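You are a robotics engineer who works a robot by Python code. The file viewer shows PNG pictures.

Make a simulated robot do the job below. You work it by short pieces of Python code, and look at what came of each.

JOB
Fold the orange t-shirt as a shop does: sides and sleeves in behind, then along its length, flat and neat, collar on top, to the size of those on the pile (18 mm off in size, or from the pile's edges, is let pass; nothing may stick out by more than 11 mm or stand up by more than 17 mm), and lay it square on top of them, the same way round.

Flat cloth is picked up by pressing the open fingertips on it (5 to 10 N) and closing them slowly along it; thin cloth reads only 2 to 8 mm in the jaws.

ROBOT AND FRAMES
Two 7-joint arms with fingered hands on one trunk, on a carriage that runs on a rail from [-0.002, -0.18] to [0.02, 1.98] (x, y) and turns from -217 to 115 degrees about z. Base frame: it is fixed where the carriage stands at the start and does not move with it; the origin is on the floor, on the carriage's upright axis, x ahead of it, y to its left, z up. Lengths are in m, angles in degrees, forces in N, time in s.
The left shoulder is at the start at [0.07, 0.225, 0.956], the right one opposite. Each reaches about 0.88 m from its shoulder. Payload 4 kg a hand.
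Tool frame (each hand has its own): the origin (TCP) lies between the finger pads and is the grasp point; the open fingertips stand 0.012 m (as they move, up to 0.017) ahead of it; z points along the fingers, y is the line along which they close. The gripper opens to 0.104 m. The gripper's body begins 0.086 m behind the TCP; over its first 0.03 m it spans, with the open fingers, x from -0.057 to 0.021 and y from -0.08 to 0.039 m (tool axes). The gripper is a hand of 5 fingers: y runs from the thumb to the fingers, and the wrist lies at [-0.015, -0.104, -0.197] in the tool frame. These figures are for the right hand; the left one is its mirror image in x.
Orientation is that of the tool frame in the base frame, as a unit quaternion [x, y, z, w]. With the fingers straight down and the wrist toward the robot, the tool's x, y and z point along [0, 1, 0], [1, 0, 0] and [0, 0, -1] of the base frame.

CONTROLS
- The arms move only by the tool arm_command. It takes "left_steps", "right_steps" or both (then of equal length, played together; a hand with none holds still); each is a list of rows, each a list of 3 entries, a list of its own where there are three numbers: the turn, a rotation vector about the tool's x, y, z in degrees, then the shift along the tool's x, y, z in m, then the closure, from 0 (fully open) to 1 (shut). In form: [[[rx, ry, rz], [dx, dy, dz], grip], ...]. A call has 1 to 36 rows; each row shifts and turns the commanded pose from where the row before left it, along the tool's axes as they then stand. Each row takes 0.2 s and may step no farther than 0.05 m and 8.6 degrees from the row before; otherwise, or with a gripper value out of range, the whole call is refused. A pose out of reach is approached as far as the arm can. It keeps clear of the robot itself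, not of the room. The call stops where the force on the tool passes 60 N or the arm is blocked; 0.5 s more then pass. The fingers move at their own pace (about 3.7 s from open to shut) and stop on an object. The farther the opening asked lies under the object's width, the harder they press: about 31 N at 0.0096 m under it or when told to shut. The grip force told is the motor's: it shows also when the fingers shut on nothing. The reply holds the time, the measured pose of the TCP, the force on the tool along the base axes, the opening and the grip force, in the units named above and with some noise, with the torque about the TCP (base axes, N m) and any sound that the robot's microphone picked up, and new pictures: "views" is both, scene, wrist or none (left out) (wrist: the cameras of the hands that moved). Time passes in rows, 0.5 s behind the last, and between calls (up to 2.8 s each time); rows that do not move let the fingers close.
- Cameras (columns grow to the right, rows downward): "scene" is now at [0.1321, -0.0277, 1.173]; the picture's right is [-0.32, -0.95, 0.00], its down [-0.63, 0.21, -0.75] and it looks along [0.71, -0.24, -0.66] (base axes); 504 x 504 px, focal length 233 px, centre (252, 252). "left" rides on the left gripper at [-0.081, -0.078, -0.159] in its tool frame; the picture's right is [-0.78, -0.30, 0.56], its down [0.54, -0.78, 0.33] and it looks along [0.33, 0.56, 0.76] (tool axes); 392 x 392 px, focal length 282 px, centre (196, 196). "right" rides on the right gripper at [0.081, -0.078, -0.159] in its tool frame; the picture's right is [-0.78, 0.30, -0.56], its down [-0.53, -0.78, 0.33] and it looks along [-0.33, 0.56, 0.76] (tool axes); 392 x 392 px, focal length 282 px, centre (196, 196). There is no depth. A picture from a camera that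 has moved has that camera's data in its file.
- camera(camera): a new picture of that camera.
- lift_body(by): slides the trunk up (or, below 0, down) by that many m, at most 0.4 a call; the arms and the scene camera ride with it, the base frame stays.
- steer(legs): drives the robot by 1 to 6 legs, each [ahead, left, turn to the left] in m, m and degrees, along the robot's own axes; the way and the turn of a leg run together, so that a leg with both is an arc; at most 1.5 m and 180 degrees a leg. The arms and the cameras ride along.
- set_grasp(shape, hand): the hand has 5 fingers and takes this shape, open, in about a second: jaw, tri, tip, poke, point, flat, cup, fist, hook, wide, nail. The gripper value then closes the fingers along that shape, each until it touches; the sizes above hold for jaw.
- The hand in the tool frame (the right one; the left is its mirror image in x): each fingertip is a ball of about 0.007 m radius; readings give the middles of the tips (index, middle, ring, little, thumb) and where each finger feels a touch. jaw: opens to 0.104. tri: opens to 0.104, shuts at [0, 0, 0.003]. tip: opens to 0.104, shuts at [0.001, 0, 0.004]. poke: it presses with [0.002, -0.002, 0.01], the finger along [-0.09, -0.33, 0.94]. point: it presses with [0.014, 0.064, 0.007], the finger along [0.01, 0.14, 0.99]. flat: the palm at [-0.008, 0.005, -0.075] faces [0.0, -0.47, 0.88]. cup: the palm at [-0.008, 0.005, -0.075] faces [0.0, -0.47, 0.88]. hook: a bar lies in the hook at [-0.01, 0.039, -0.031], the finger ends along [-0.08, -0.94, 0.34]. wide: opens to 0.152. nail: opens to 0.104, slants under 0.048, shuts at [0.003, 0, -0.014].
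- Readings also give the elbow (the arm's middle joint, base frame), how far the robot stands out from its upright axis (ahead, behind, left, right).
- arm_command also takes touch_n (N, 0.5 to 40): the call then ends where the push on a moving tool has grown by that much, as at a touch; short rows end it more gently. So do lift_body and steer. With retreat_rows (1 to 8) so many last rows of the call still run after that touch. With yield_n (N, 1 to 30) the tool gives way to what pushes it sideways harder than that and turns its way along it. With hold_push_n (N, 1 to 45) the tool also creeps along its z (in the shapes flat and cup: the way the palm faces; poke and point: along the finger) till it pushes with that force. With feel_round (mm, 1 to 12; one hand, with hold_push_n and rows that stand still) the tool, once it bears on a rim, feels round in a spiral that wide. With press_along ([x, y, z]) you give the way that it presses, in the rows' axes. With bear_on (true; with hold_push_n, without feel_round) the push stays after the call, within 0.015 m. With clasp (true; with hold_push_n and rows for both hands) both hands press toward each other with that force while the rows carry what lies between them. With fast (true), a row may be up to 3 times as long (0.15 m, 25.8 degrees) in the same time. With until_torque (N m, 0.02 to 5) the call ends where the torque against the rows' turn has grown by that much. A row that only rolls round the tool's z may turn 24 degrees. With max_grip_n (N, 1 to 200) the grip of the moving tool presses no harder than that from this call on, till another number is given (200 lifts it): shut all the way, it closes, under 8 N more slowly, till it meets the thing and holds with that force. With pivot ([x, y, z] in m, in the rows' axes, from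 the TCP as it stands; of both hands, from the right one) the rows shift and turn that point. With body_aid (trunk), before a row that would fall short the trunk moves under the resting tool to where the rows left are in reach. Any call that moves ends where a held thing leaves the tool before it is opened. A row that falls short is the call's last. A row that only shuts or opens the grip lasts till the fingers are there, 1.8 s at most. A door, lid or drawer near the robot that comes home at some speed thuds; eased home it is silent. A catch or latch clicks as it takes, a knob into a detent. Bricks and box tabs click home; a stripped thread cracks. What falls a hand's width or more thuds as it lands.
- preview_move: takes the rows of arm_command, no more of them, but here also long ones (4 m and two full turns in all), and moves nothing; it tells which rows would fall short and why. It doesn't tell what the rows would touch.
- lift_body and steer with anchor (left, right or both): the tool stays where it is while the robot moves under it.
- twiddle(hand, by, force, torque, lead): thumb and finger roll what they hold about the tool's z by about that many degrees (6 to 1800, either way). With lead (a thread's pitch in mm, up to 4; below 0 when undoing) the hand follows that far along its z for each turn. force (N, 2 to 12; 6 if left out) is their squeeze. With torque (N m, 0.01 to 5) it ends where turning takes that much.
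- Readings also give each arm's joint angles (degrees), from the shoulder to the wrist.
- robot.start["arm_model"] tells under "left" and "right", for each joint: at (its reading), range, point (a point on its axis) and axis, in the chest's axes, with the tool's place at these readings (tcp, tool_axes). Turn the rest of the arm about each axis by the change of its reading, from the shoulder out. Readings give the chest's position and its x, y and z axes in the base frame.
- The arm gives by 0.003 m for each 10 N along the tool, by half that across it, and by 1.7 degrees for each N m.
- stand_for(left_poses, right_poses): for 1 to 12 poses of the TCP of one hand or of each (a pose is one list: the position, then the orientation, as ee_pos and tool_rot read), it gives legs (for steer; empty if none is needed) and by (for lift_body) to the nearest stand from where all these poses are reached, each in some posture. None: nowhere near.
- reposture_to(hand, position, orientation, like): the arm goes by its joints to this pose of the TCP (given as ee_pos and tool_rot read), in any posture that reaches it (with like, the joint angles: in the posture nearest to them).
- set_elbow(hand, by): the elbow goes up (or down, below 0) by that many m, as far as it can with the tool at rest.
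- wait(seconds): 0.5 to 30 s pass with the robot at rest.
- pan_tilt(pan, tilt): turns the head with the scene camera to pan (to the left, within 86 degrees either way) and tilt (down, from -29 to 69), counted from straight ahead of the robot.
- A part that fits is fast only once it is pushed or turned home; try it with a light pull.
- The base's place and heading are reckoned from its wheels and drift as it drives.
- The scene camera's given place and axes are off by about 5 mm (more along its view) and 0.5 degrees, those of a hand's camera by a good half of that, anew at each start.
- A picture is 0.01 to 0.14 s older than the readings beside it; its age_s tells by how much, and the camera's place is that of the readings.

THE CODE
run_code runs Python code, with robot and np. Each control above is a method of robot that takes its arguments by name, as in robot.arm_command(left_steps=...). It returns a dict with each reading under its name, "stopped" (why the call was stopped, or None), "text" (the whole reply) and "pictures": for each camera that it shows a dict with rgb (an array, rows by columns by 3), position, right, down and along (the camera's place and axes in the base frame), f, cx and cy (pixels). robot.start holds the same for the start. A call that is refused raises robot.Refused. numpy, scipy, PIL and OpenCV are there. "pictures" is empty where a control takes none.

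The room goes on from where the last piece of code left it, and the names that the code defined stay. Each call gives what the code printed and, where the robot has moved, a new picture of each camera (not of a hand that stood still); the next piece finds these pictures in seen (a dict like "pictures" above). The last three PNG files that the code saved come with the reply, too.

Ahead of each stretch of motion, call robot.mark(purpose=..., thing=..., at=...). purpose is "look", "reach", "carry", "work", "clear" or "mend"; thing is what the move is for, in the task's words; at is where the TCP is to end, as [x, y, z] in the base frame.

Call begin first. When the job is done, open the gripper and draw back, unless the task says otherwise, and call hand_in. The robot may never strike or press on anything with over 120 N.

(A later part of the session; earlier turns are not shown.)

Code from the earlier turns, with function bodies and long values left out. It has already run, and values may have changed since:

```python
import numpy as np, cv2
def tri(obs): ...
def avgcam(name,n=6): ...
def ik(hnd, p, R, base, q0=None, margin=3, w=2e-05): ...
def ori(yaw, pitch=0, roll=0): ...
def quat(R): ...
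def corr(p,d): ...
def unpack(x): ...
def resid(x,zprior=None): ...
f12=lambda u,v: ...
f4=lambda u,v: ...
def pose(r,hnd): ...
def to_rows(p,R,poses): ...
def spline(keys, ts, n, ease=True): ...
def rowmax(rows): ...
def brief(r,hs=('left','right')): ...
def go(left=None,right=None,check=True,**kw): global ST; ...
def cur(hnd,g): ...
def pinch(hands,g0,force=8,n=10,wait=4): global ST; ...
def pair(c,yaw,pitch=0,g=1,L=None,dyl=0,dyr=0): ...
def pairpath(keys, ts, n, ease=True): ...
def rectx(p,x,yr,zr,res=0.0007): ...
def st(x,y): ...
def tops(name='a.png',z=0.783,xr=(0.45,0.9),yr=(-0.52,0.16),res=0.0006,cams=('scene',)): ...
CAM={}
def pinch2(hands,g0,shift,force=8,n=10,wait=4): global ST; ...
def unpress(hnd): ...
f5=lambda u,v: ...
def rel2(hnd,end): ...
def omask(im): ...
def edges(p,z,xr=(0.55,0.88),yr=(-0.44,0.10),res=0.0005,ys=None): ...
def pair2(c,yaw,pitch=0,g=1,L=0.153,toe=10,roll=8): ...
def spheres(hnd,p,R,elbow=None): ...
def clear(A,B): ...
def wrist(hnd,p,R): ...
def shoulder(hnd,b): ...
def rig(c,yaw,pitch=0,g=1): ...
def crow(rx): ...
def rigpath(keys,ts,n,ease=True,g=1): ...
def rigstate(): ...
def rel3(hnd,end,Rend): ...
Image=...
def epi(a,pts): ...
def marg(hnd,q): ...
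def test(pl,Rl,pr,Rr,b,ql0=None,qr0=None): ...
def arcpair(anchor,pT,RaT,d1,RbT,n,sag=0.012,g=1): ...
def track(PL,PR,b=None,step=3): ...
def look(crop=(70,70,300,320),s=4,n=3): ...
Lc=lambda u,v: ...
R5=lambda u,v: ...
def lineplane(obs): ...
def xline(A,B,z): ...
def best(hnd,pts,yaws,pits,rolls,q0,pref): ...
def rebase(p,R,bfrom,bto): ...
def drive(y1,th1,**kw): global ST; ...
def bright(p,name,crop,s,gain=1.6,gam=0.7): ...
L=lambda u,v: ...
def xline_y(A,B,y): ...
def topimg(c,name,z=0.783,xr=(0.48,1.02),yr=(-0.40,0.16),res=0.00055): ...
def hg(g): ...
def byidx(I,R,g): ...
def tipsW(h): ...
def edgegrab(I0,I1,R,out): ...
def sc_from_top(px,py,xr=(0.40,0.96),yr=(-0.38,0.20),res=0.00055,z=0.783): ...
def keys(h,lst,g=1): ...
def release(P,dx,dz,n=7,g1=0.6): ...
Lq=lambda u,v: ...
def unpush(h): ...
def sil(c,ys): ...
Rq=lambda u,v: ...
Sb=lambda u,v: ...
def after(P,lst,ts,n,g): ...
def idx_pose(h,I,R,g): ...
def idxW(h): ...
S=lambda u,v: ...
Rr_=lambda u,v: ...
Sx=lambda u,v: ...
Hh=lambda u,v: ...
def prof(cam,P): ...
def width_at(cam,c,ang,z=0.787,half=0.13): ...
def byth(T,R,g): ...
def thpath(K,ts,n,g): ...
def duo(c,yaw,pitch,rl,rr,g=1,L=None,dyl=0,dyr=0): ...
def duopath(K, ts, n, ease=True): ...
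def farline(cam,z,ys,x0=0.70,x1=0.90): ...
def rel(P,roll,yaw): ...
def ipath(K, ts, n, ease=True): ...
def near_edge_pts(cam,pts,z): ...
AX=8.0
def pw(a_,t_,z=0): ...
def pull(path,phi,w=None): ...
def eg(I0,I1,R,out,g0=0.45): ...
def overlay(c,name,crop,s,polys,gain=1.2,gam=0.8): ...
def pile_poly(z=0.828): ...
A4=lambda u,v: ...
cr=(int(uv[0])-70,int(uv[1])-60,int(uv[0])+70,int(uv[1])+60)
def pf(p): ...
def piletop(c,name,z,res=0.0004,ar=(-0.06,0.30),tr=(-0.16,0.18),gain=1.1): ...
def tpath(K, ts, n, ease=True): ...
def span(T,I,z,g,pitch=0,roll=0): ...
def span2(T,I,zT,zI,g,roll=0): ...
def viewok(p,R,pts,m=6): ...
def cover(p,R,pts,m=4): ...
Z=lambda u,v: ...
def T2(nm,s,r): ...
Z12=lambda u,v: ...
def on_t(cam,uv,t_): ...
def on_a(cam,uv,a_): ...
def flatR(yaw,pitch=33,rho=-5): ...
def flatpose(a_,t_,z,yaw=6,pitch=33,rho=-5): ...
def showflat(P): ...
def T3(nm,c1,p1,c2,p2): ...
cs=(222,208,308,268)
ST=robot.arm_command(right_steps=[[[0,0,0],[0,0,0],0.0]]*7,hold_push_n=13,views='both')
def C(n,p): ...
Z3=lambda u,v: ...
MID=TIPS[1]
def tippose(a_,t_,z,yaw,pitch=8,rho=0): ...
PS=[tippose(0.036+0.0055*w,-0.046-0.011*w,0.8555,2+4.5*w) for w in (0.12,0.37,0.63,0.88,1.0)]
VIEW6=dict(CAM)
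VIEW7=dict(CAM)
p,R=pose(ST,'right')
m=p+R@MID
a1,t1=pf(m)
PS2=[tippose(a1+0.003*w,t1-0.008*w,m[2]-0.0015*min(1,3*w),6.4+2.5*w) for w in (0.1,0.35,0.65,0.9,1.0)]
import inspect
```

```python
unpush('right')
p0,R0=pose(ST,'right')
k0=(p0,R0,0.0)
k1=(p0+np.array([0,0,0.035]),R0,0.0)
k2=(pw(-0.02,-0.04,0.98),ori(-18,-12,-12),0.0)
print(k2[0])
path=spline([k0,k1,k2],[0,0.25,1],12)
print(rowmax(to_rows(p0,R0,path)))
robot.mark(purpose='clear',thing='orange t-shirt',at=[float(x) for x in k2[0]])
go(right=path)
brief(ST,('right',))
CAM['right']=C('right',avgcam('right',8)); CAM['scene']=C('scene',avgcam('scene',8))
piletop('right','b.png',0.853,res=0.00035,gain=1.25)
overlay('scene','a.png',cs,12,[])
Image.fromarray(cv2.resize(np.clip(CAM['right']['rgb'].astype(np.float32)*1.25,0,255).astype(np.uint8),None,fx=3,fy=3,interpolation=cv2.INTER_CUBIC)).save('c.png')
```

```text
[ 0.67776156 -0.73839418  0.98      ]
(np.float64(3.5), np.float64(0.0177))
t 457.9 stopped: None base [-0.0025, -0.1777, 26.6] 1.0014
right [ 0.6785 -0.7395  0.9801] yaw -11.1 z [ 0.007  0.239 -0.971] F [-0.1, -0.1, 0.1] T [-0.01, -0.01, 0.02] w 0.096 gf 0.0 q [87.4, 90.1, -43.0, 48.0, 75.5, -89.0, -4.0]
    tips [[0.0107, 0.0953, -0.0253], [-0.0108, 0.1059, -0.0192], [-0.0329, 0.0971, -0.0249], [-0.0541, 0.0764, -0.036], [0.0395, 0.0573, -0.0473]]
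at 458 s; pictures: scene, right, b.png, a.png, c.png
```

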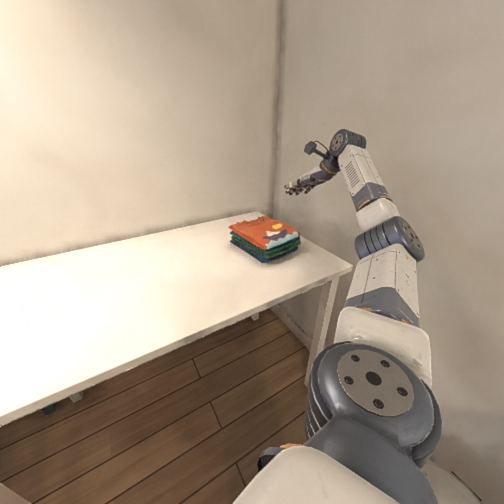

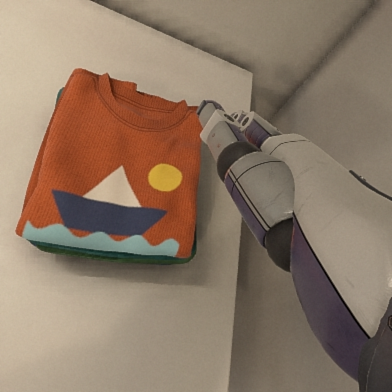

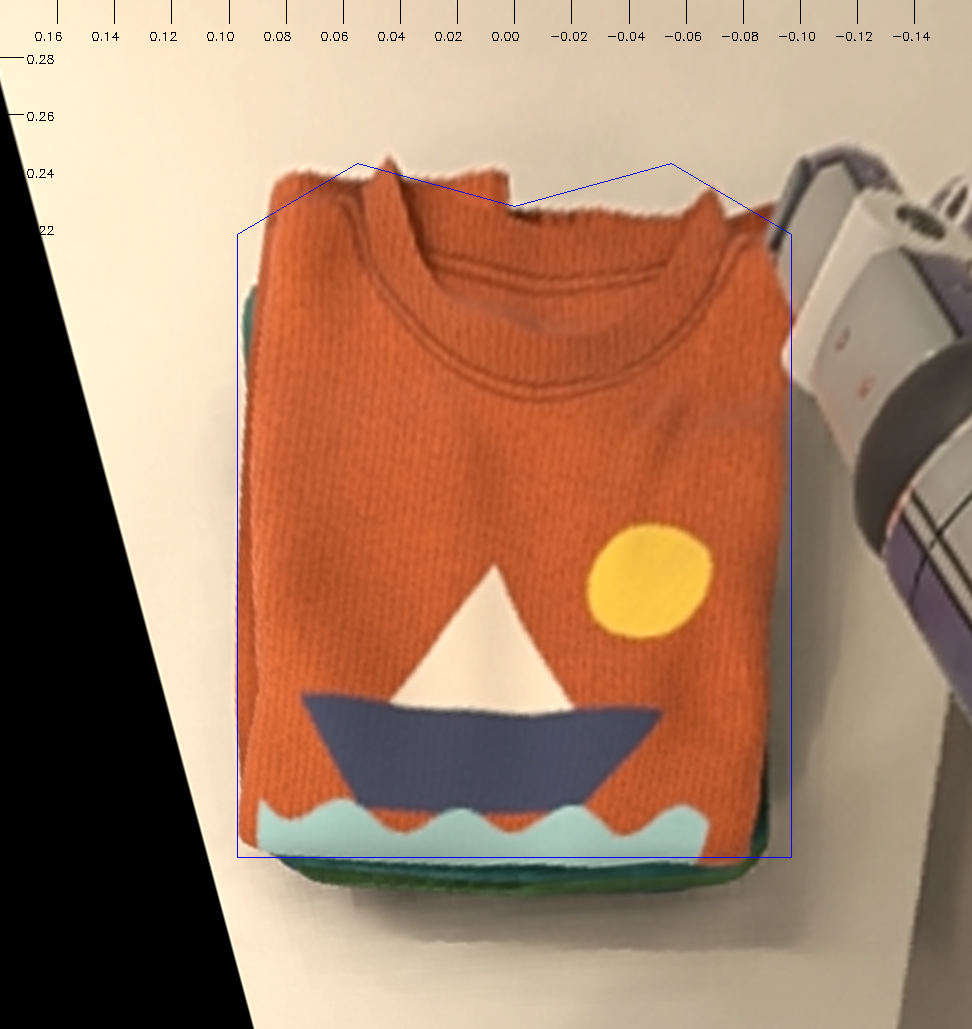

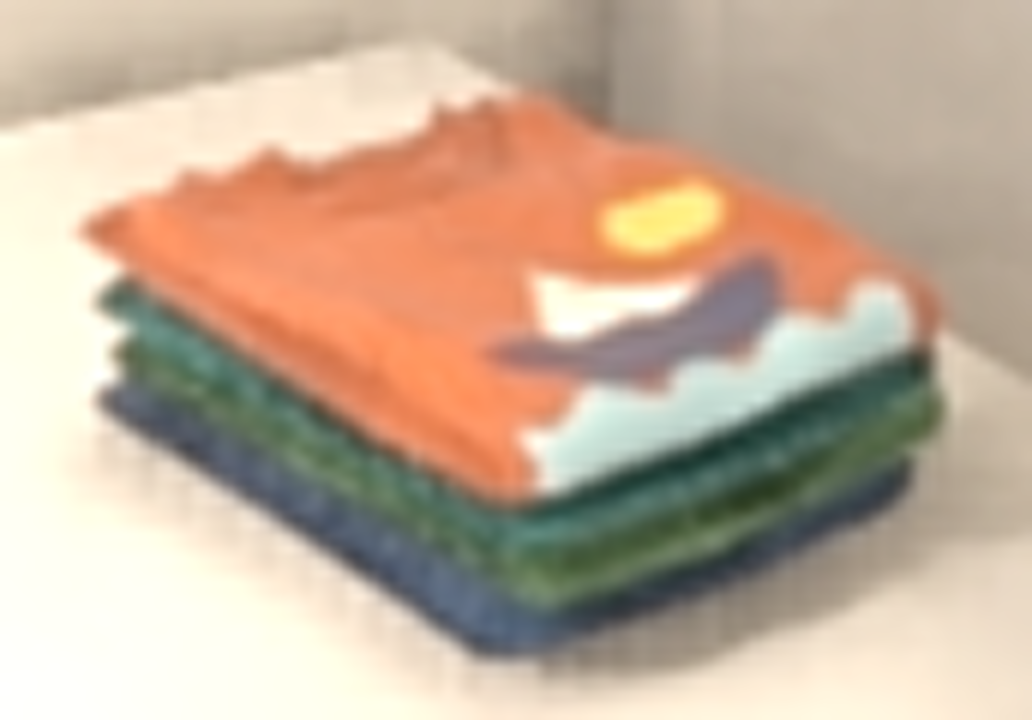

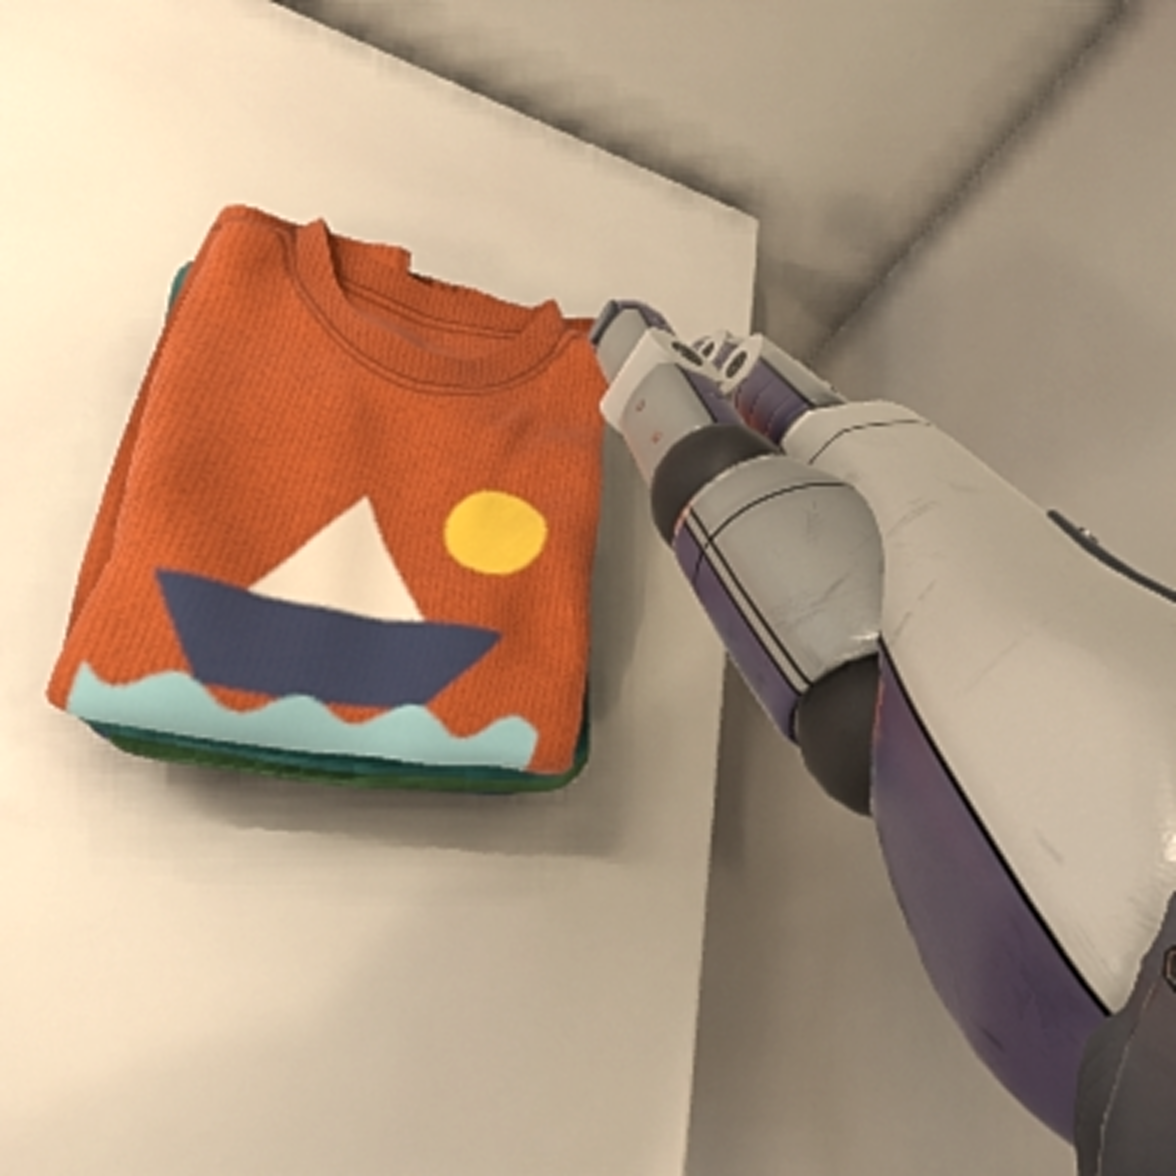

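```python
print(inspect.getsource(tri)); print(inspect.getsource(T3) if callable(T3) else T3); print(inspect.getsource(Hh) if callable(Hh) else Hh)
VIEW9=dict(CAM)
def sc(u,v): return (cs[0]+u/12,cs[1]+v/12)
def rr(u,v): return (u/3,v/3)
print(cs)
pts={'sun':(sc(664,217),rr(495,532)),'sailtip':(sc(527,268),rr(365,495)),'boatL':(sc(487,353),rr(156,568)),'boatR':(sc(775,255),rr(502,633)),'sailR':(sc(705,283),rr(424,621)),'sailL':(sc(547,340),rr(247,590)),'waveL':(sc(520,428),rr(82,661)),'waveR':(sc(890,283),rr(520,714)),'collarL':(sc(270,148),rr(322,219)),'collarR':(sc(440,102),rr(553,300))}
def ray(c,uv):
    p=CAM[c];d=np.array(p['along'])+np.array(p['right'])*(uv[0]-p['cx'])/p['f']+np.array(p['down'])*(uv[1]-p['cy'])/p['f'];return np.array(p['position']),d/np.linalg.norm(d)
def tri2(a,b):
    A=np.zeros((3,3));B=np.zeros(3)
    for o,d in (a,b):
        M=np.eye(3)-np.outer(d,d);A+=M;B+=M@o
    X=np.linalg.solve(A,B);e=np.linalg.norm(np.cross(X-a[0],a[1]))*2
    return X,e
for k,(s_,r_) in pts.items():
    X,e=tri2(ray('scene',s_),ray('right',r_));print(k,np.round(pf(X),4),round(e,4))
```

```text
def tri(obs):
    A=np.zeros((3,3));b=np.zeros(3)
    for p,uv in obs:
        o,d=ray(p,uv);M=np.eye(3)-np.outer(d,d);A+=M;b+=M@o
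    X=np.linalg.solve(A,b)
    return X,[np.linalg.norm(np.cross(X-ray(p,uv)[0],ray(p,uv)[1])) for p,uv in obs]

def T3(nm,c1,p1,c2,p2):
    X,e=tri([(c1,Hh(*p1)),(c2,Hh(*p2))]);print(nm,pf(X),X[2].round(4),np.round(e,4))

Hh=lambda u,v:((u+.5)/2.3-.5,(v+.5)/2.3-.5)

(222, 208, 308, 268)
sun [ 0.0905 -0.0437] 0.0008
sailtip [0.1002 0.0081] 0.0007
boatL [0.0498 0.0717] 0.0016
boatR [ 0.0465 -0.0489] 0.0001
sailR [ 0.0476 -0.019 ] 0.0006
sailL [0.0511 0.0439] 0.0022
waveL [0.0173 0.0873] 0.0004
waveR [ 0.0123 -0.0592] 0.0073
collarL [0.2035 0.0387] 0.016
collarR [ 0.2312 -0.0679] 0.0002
at 458 s; pictures: none, as the robot has not moved
```

```python
def ray(p,uv):
    if isinstance(p,str): p=CAM[p]
    d=np.array(p['along'])+np.array(p['right'])*(uv[0]-p['cx'])/p['f']+np.array(p['down'])*(uv[1]-p['cy'])/p['f'];return np.array(p['position']),d/np.linalg.norm(d)
for k,(s_,r_) in pts.items():
    X,e=tri2(ray('scene',s_),ray('right',r_));print(k,np.round(pf(X),4),round(X[2],4),round(e,4))
for n in range(1,9):
    v=globals().get('VIEW%d'%n)
    print(n,type(v), list(v.keys()) if isinstance(v,dict) else None)
```

```text
sun [ 0.0905 -0.0437] 0.8643 0.0008
sailtip [0.1002 0.0081] 0.8581 0.0007
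boatL [0.0498 0.0717] 0.8685 0.0016
boatR [ 0.0465 -0.0489] 0.8649 0.0001
sailR [ 0.0476 -0.019 ] 0.8637 0.0006
sailL [0.0511 0.0439] 0.8623 0.0022
waveL [0.0173 0.0873] 0.8619 0.0004
waveR [ 0.0123 -0.0592] 0.8651 0.0073
collarL [0.2035 0.0387] 0.8813 0.016
collarR [ 0.2312 -0.0679] 0.8555 0.0002
1 <class 'dict'> ['scene', 'left', 'right']
2 <class 'dict'> ['scene', 'left', 'right']
3 <class 'dict'> ['scene', 'left', 'right']
4 <class 'dict'> ['scene', 'left', 'right']
5 <class 'dict'> ['scene', 'left', 'right']
6 <class 'dict'> ['scene', 'left', 'right']
7 <class 'dict'> ['scene', 'left', 'right']
8 <class 'dict'> ['scene', 'left', 'right']
at 458 s; pictures: none, as the robot has not moved
```

```python
CAM['right']=C('right',avgcam('right',16)); CAM['scene']=C('scene',avgcam('scene',16)); VIEW9=dict(CAM)
overlay('right','a.png',(50,55,210,135),7,[],gain=1.5,gam=0.9)
# silhouette heights from the scene camera for assumed t
for nm,uv in {'s1':(540,98),'s2':(620,138),'s3':(700,150),'s4':(800,198),'s5':(870,240),'s6':(935,295)}.items():
    o,d=ray('scene',sc(*uv))
    out=[]
    for t_ in (-0.06,-0.07,-0.08,-0.09):
        n=np.array([-np.sin(np.radians(AX)),np.cos(np.radians(AX)),0]);P0=pw(0,t_,0);s_=((P0-o)@n)/(d@n);X=o+s_*d;out.append((t_,round(pf(X)[0],3),round(X[2],3)))
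    print(nm,out)
piletop('right','b.png',0.862,res=0.00035,gain=1.25)
overlay('scene','c.png',cs,12,[],gain=1.0,gam=1.0)
```

```text
s1 [(-0.06, np.float64(0.169), np.float64(0.878)), (-0.07, np.float64(0.18), np.float64(0.872)), (-0.08, np.float64(0.19), np.float64(0.866)), (-0.09, np.float64(0.201), np.float64(0.86))]
s2 [(-0.06, np.float64(0.129), np.float64(0.876)), (-0.07, np.float64(0.139), np.float64(0.87)), (-0.08, np.float64(0.149), np.float64(0.864)), (-0.09, np.float64(0.159), np.float64(0.858))]
s3 [(-0.06, np.float64(0.092), np.float64(0.883)), (-0.07, np.float64(0.102), np.float64(0.877)), (-0.08, np.float64(0.111), np.float64(0.872)), (-0.09, np.float64(0.12), np.float64(0.866))]
s4 [(-0.06, np.float64(0.048), np.float64(0.881)), (-0.07, np.float64(0.056), np.float64(0.875)), (-0.08, np.float64(0.065), np.float64(0.87)), (-0.09, np.float64(0.074), np.float64(0.864))]
s5 [(-0.06, np.float64(0.018), np.float64(0.877)), (-0.07, np.float64(0.026), np.float64(0.871)), (-0.08, np.float64(0.034), np.float64(0.865)), (-0.09, np.float64(0.042), np.float64(0.859))]
s6 [(-0.06, np.float64(-0.01), np.float64(0.868)), (-0.07, np.float64(-0.002), np.float64(0.862)), (-0.08, np.float64(0.006), np.float64(0.856)), (-0.09, np.float64(0.014), np.float64(0.85))]
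at 458 s; pictures: a.png, b.png, c.png
```

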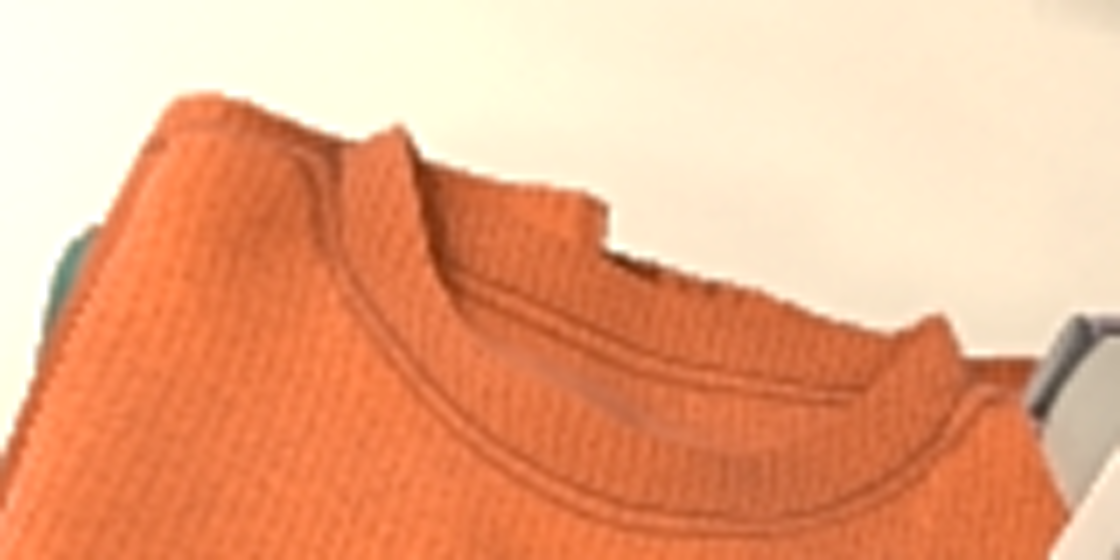

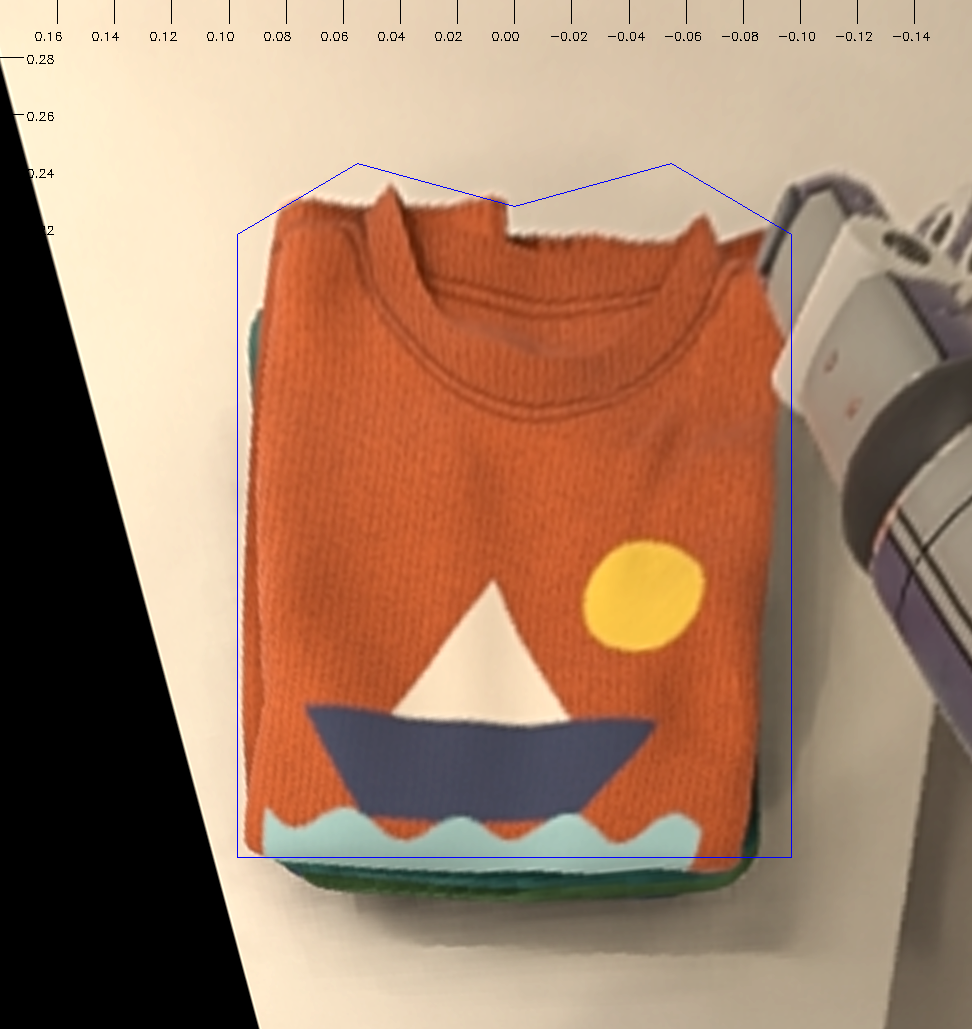

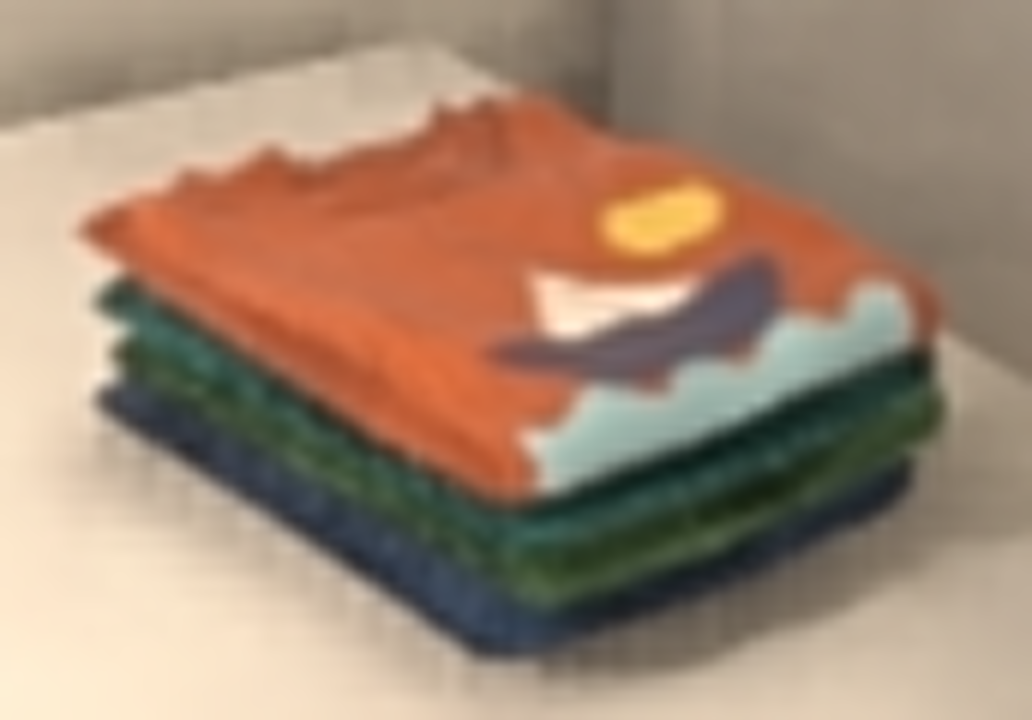

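```python
from scipy.optimize import minimize
from scipy.ndimage import map_coordinates
def soft(im):
    im=im.astype(np.float32);return im[...,1]/(im[...,0]+1e-3)
def projN(p,X):
    V=X-np.array(p['position']);z=V@np.array(p['along']);return np.stack([p['cx']+p['f']*(V@np.array(p['right']))/z,p['cy']+p['f']*(V@np.array(p['down']))/z],-1)
def chrom(im):
    im=im.astype(np.float32);s=im.sum(-1,keepdims=True)+1;return im/s
def patchfit(a0,t0,ra,rt,z0=0.863,verbose=True,quad=False):
    A,T=np.meshgrid(np.linspace(-ra,ra,41),np.linspace(-rt,rt,41));A=A.ravel();T=T.ravel()
    base=np.array([pw(a0+a,t0+t,0) for a,t in zip(A,T)])
    Ir=cv2.GaussianBlur(CAM['right']['rgb'].astype(np.float32),(0,0),2.5);Is=CAM['scene']['rgb'].astype(np.float32)
    Ir=chrom(Ir);Is=chrom(Is)
    def cost(x):
        X=base.copy();X[:,2]=x[0]*0.01+z0+x[1]*A+x[2]*T
        ur=projN(CAM['right'],X)-0.5;us=projN(CAM['scene'],X)-0.5;c=0
        for ch in (0,1):
            a=map_coordinates(Ir[...,ch],[ur[:,1],ur[:,0]],order=1);b=map_coordinates(Is[...,ch],[us[:,1],us[:,0]],order=1)
            c+=np.corrcoef(a,b)[0,1]
        return -c/2
    r=minimize(cost,[0,0,0],method='Nelder-Mead',options=dict(initial_simplex=np.array([[0,0,0],[.3,0,0],[0,.15,0],[0,0,.15]])))
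    print((a0,t0),'z %.4f da %.2f dt %.2f ncc %.3f'%(z0+r.x[0]*0.01,r.x[1],r.x[2],-r.fun))
patchfit(0.0905,-0.044,0.024,0.024)
patchfit(0.0905,-0.058,0.022,0.012)
patchfit(0.0905,-0.030,0.022,0.012)
patchfit(0.04,-0.04,0.018,0.018)
patchfit(0.012,-0.055,0.012,0.018)
patchfit(0.07,0.008,0.035,0.03)
patchfit(0.04,0.06,0.018,0.018)
patchfit(0.012,0.07,0.012,0.018)
```

```text
(0.0905, -0.044) z 0.8633 da -0.06 dt -0.20 ncc 0.955
(0.0905, -0.058) z 0.8651 da -0.02 dt -0.24 ncc 0.927
(0.0905, -0.03) z 0.8612 da -0.08 dt -0.33 ncc 0.971
(0.04, -0.04) z 0.8642 da 0.02 dt 0.07 ncc 0.923
(0.012, -0.055) z 0.8620 da 0.56 dt 0.09 ncc 0.942
(0.07, 0.008) z 0.8587 da -0.08 dt -0.04 ncc 0.956
(0.04, 0.06) z 0.8691 da 0.13 dt 0.34 ncc 0.777
(0.012, 0.07) z 0.8612 da 0.46 dt -0.09 ncc 0.971
at 458 s; pictures: none, as the robot has not moved
```

```python
ims=[]
for n in (6,7,8,9):
    v=globals()['VIEW%d'%n]['scene']
    print(n,np.round(v['position'],4),np.round(v['along'],4), np.round(globals()['VIEW%d'%n]['right']['position'],3))
    im=cv2.resize(v['rgb'][cs[1]:cs[3],cs[0]:cs[2]],None,fx=7,fy=7,interpolation=cv2.INTER_CUBIC).copy()
    for z_,col in ((0.86,(0,0,255)),(0.876,(255,0,255))):
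        uv=(projN(v,np.array([pw(a_,-0.078,z_) for a_ in np.linspace(0,0.22,5)]))-cs[:2])*7
        cv2.polylines(im,[uv.round().astype(np.int32)],False,col,1,cv2.LINE_AA)
    cv2.putText(im,str(n),(10,25),0,0.8,(0,0,0),2);ims.append(im)
Image.fromarray(np.vstack([np.hstack(ims[:2]),np.hstack(ims[2:])])).save('a.png')
```

```text
6 [ 0.12   -0.2025  1.242 ] [ 0.7367 -0.4482 -0.5063] [ 0.523 -0.652  0.966]
7 [ 0.12   -0.2025  1.242 ] [ 0.7366 -0.4483 -0.5064] [ 0.525 -0.679  0.969]
8 [ 0.12   -0.2023  1.242 ] [ 0.7367 -0.4483 -0.5063] [ 0.526 -0.697  0.968]
9 [ 0.1202 -0.2029  1.242 ] [ 0.7366 -0.4481 -0.5066] [ 0.61  -0.685  1.156]
at 458 s; pictures: a.png
```

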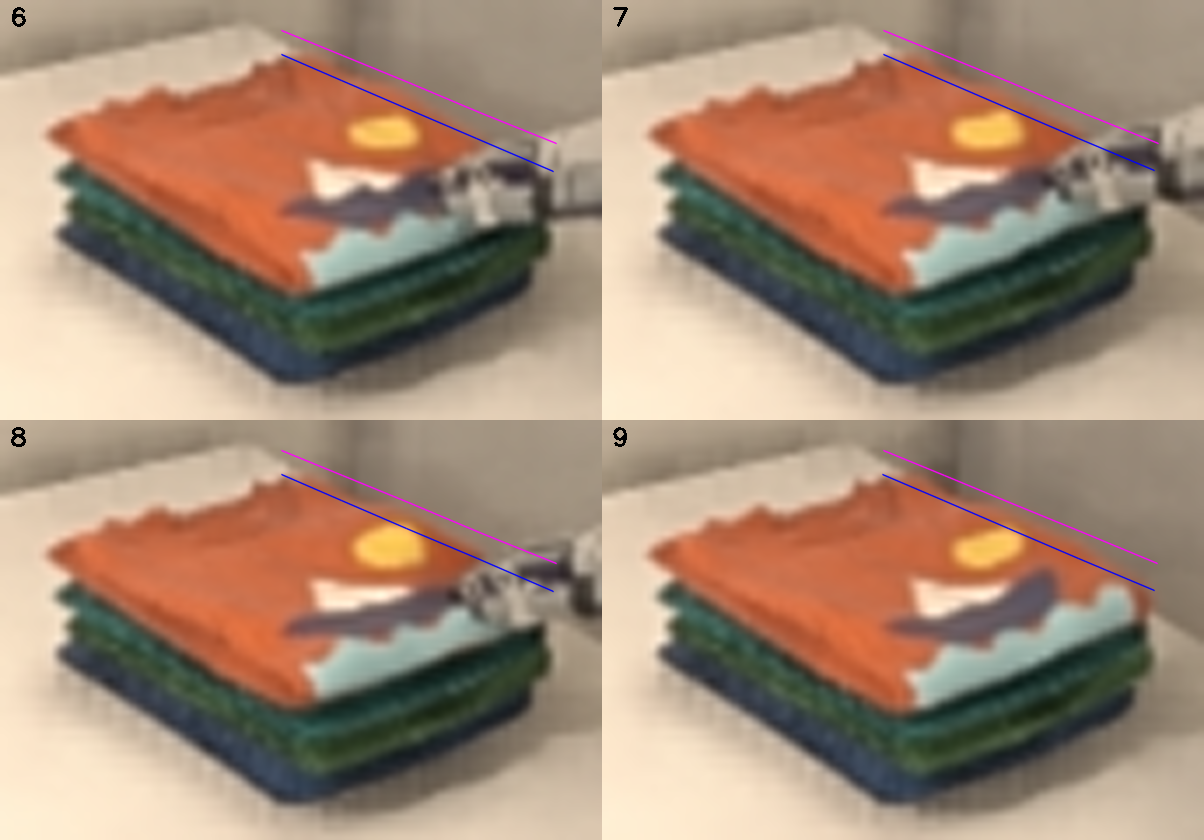

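```python
print({k:v for k,v in ST.items() if 'elbow' in k})
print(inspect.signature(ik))
pR,RR=pose(ST,'right');pL,RL=pose(ST,'left')
tgt=(np.array([0.56,-0.60,1.03]),ori(-5,-12,-12),0.0)
pathR=spline([(pR,RR,0.0),tgt],[0,1],10)
pathL=spline([(pL,RL,0.45),(pL+np.array([-0.03,0,0.02]),RL,0.0)],[0,1],10)
a=dict(left_steps=to_rows(pL,RL,pathL),right_steps=to_rows(pR,RR,pathR))
print(rowmax(a['right_steps']),robot.preview_move(**a)['text'])
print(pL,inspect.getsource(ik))
```

```text
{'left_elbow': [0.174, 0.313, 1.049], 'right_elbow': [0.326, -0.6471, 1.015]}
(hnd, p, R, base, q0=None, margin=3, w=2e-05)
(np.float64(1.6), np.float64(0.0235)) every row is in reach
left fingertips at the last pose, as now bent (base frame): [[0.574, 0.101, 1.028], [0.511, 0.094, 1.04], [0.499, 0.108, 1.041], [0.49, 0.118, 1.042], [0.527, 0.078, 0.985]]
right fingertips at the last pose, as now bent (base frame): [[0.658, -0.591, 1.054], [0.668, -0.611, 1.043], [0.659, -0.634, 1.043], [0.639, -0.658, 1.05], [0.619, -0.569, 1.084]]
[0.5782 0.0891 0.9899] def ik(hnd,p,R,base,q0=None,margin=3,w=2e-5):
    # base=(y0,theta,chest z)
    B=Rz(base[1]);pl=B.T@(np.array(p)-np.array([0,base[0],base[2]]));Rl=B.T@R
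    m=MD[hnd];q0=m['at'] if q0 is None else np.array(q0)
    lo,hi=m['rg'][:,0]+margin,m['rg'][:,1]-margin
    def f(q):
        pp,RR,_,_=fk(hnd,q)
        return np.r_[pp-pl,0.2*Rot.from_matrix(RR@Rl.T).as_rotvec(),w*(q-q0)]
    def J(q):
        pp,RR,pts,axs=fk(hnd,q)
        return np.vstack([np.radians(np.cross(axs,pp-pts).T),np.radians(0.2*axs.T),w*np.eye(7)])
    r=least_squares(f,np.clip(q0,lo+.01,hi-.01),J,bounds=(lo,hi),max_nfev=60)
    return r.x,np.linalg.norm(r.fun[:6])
at 458 s; pictures: scene
```

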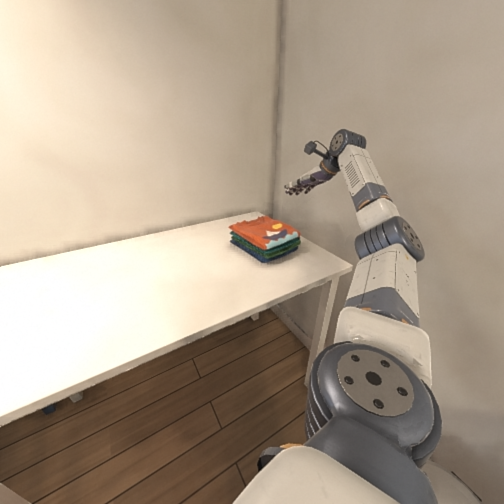

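```python
robot.mark(purpose='clear',thing='orange t-shirt',at=[0.56,-0.60,1.03])
go(left=pathL,right=pathR)
brief(ST,('left','right'))
CAM['right']=C('right',avgcam('right',8)); CAM['scene']=C('scene',avgcam('scene',8))
piletop('right','b.png',0.853,res=0.00035,gain=1.25)
overlay('scene','a.png',cs,12,[],gain=1.0,gam=1.0)
```

```text
t 460.3 stopped: None base [-0.0025, -0.1777, 26.6] 1.0007
left [0.5484 0.0889 1.0094] yaw 26.2 z [ 0.673  0.043 -0.738] F [0.1, -0.5, -0.3] T [-0.03, -0.07, 0.1] w 0.0999 gf 0.1 q [100.6, 29.9, -86.5, 114.9, 25.4, -74.5, 94.1]
    tips [[0.0001, 0.0568, 0.0025], [0.0094, -0.0048, -0.0475], [0.0253, -0.0074, -0.0565], [0.037, -0.0092, -0.062], [-0.0004, -0.0592, 0.002]]
right [ 0.5605 -0.5989  1.0298] yaw 1.6 z [-0.042  0.23  -0.972] F [-0.1, 0.1, -0.1] T [-0.01, -0.03, 0.03] w 0.096 gf 0.2 q [89.9, 108.9, -49.5, 91.8, 97.2, -93.8, 15.5]
    tips [[0.0107, 0.0953, -0.0253], [-0.0108, 0.1059, -0.0192], [-0.0329, 0.0971, -0.0249], [-0.0541, 0.0764, -0.036], [0.0395, 0.0573, -0.0473]]
at 460 s; pictures: scene, right, left, b.png, a.png
```

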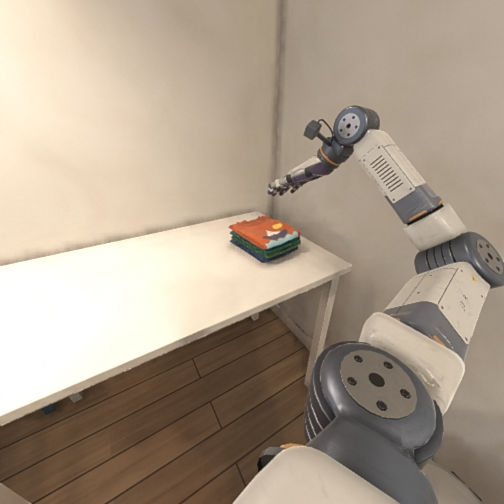

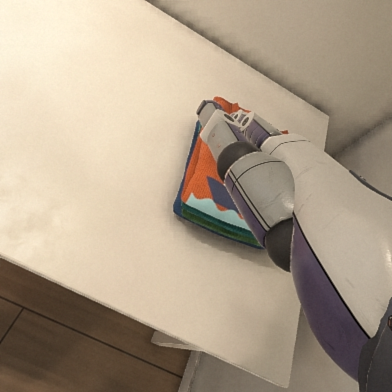

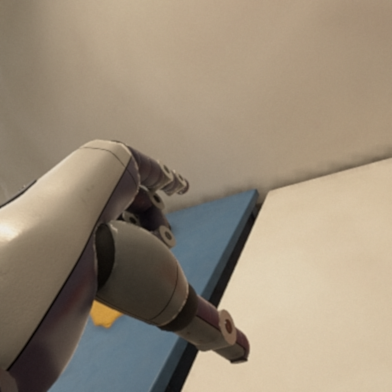

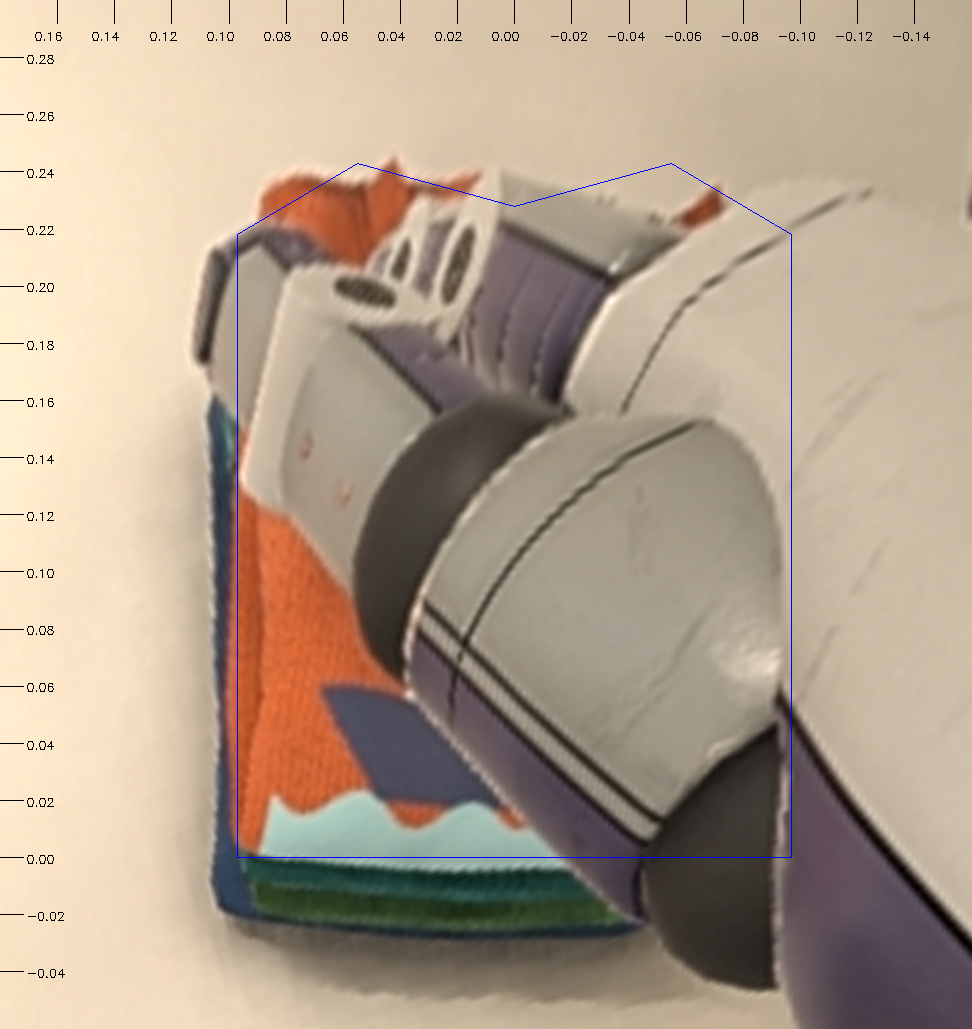

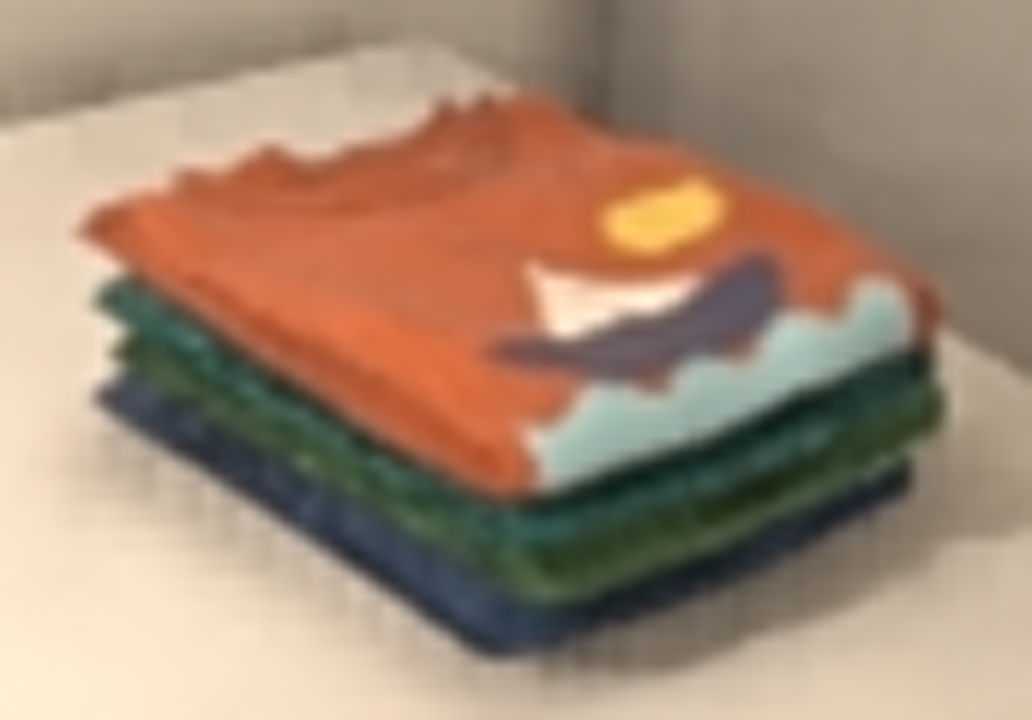

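Request:
hand_in()

```text
Handed in.
```

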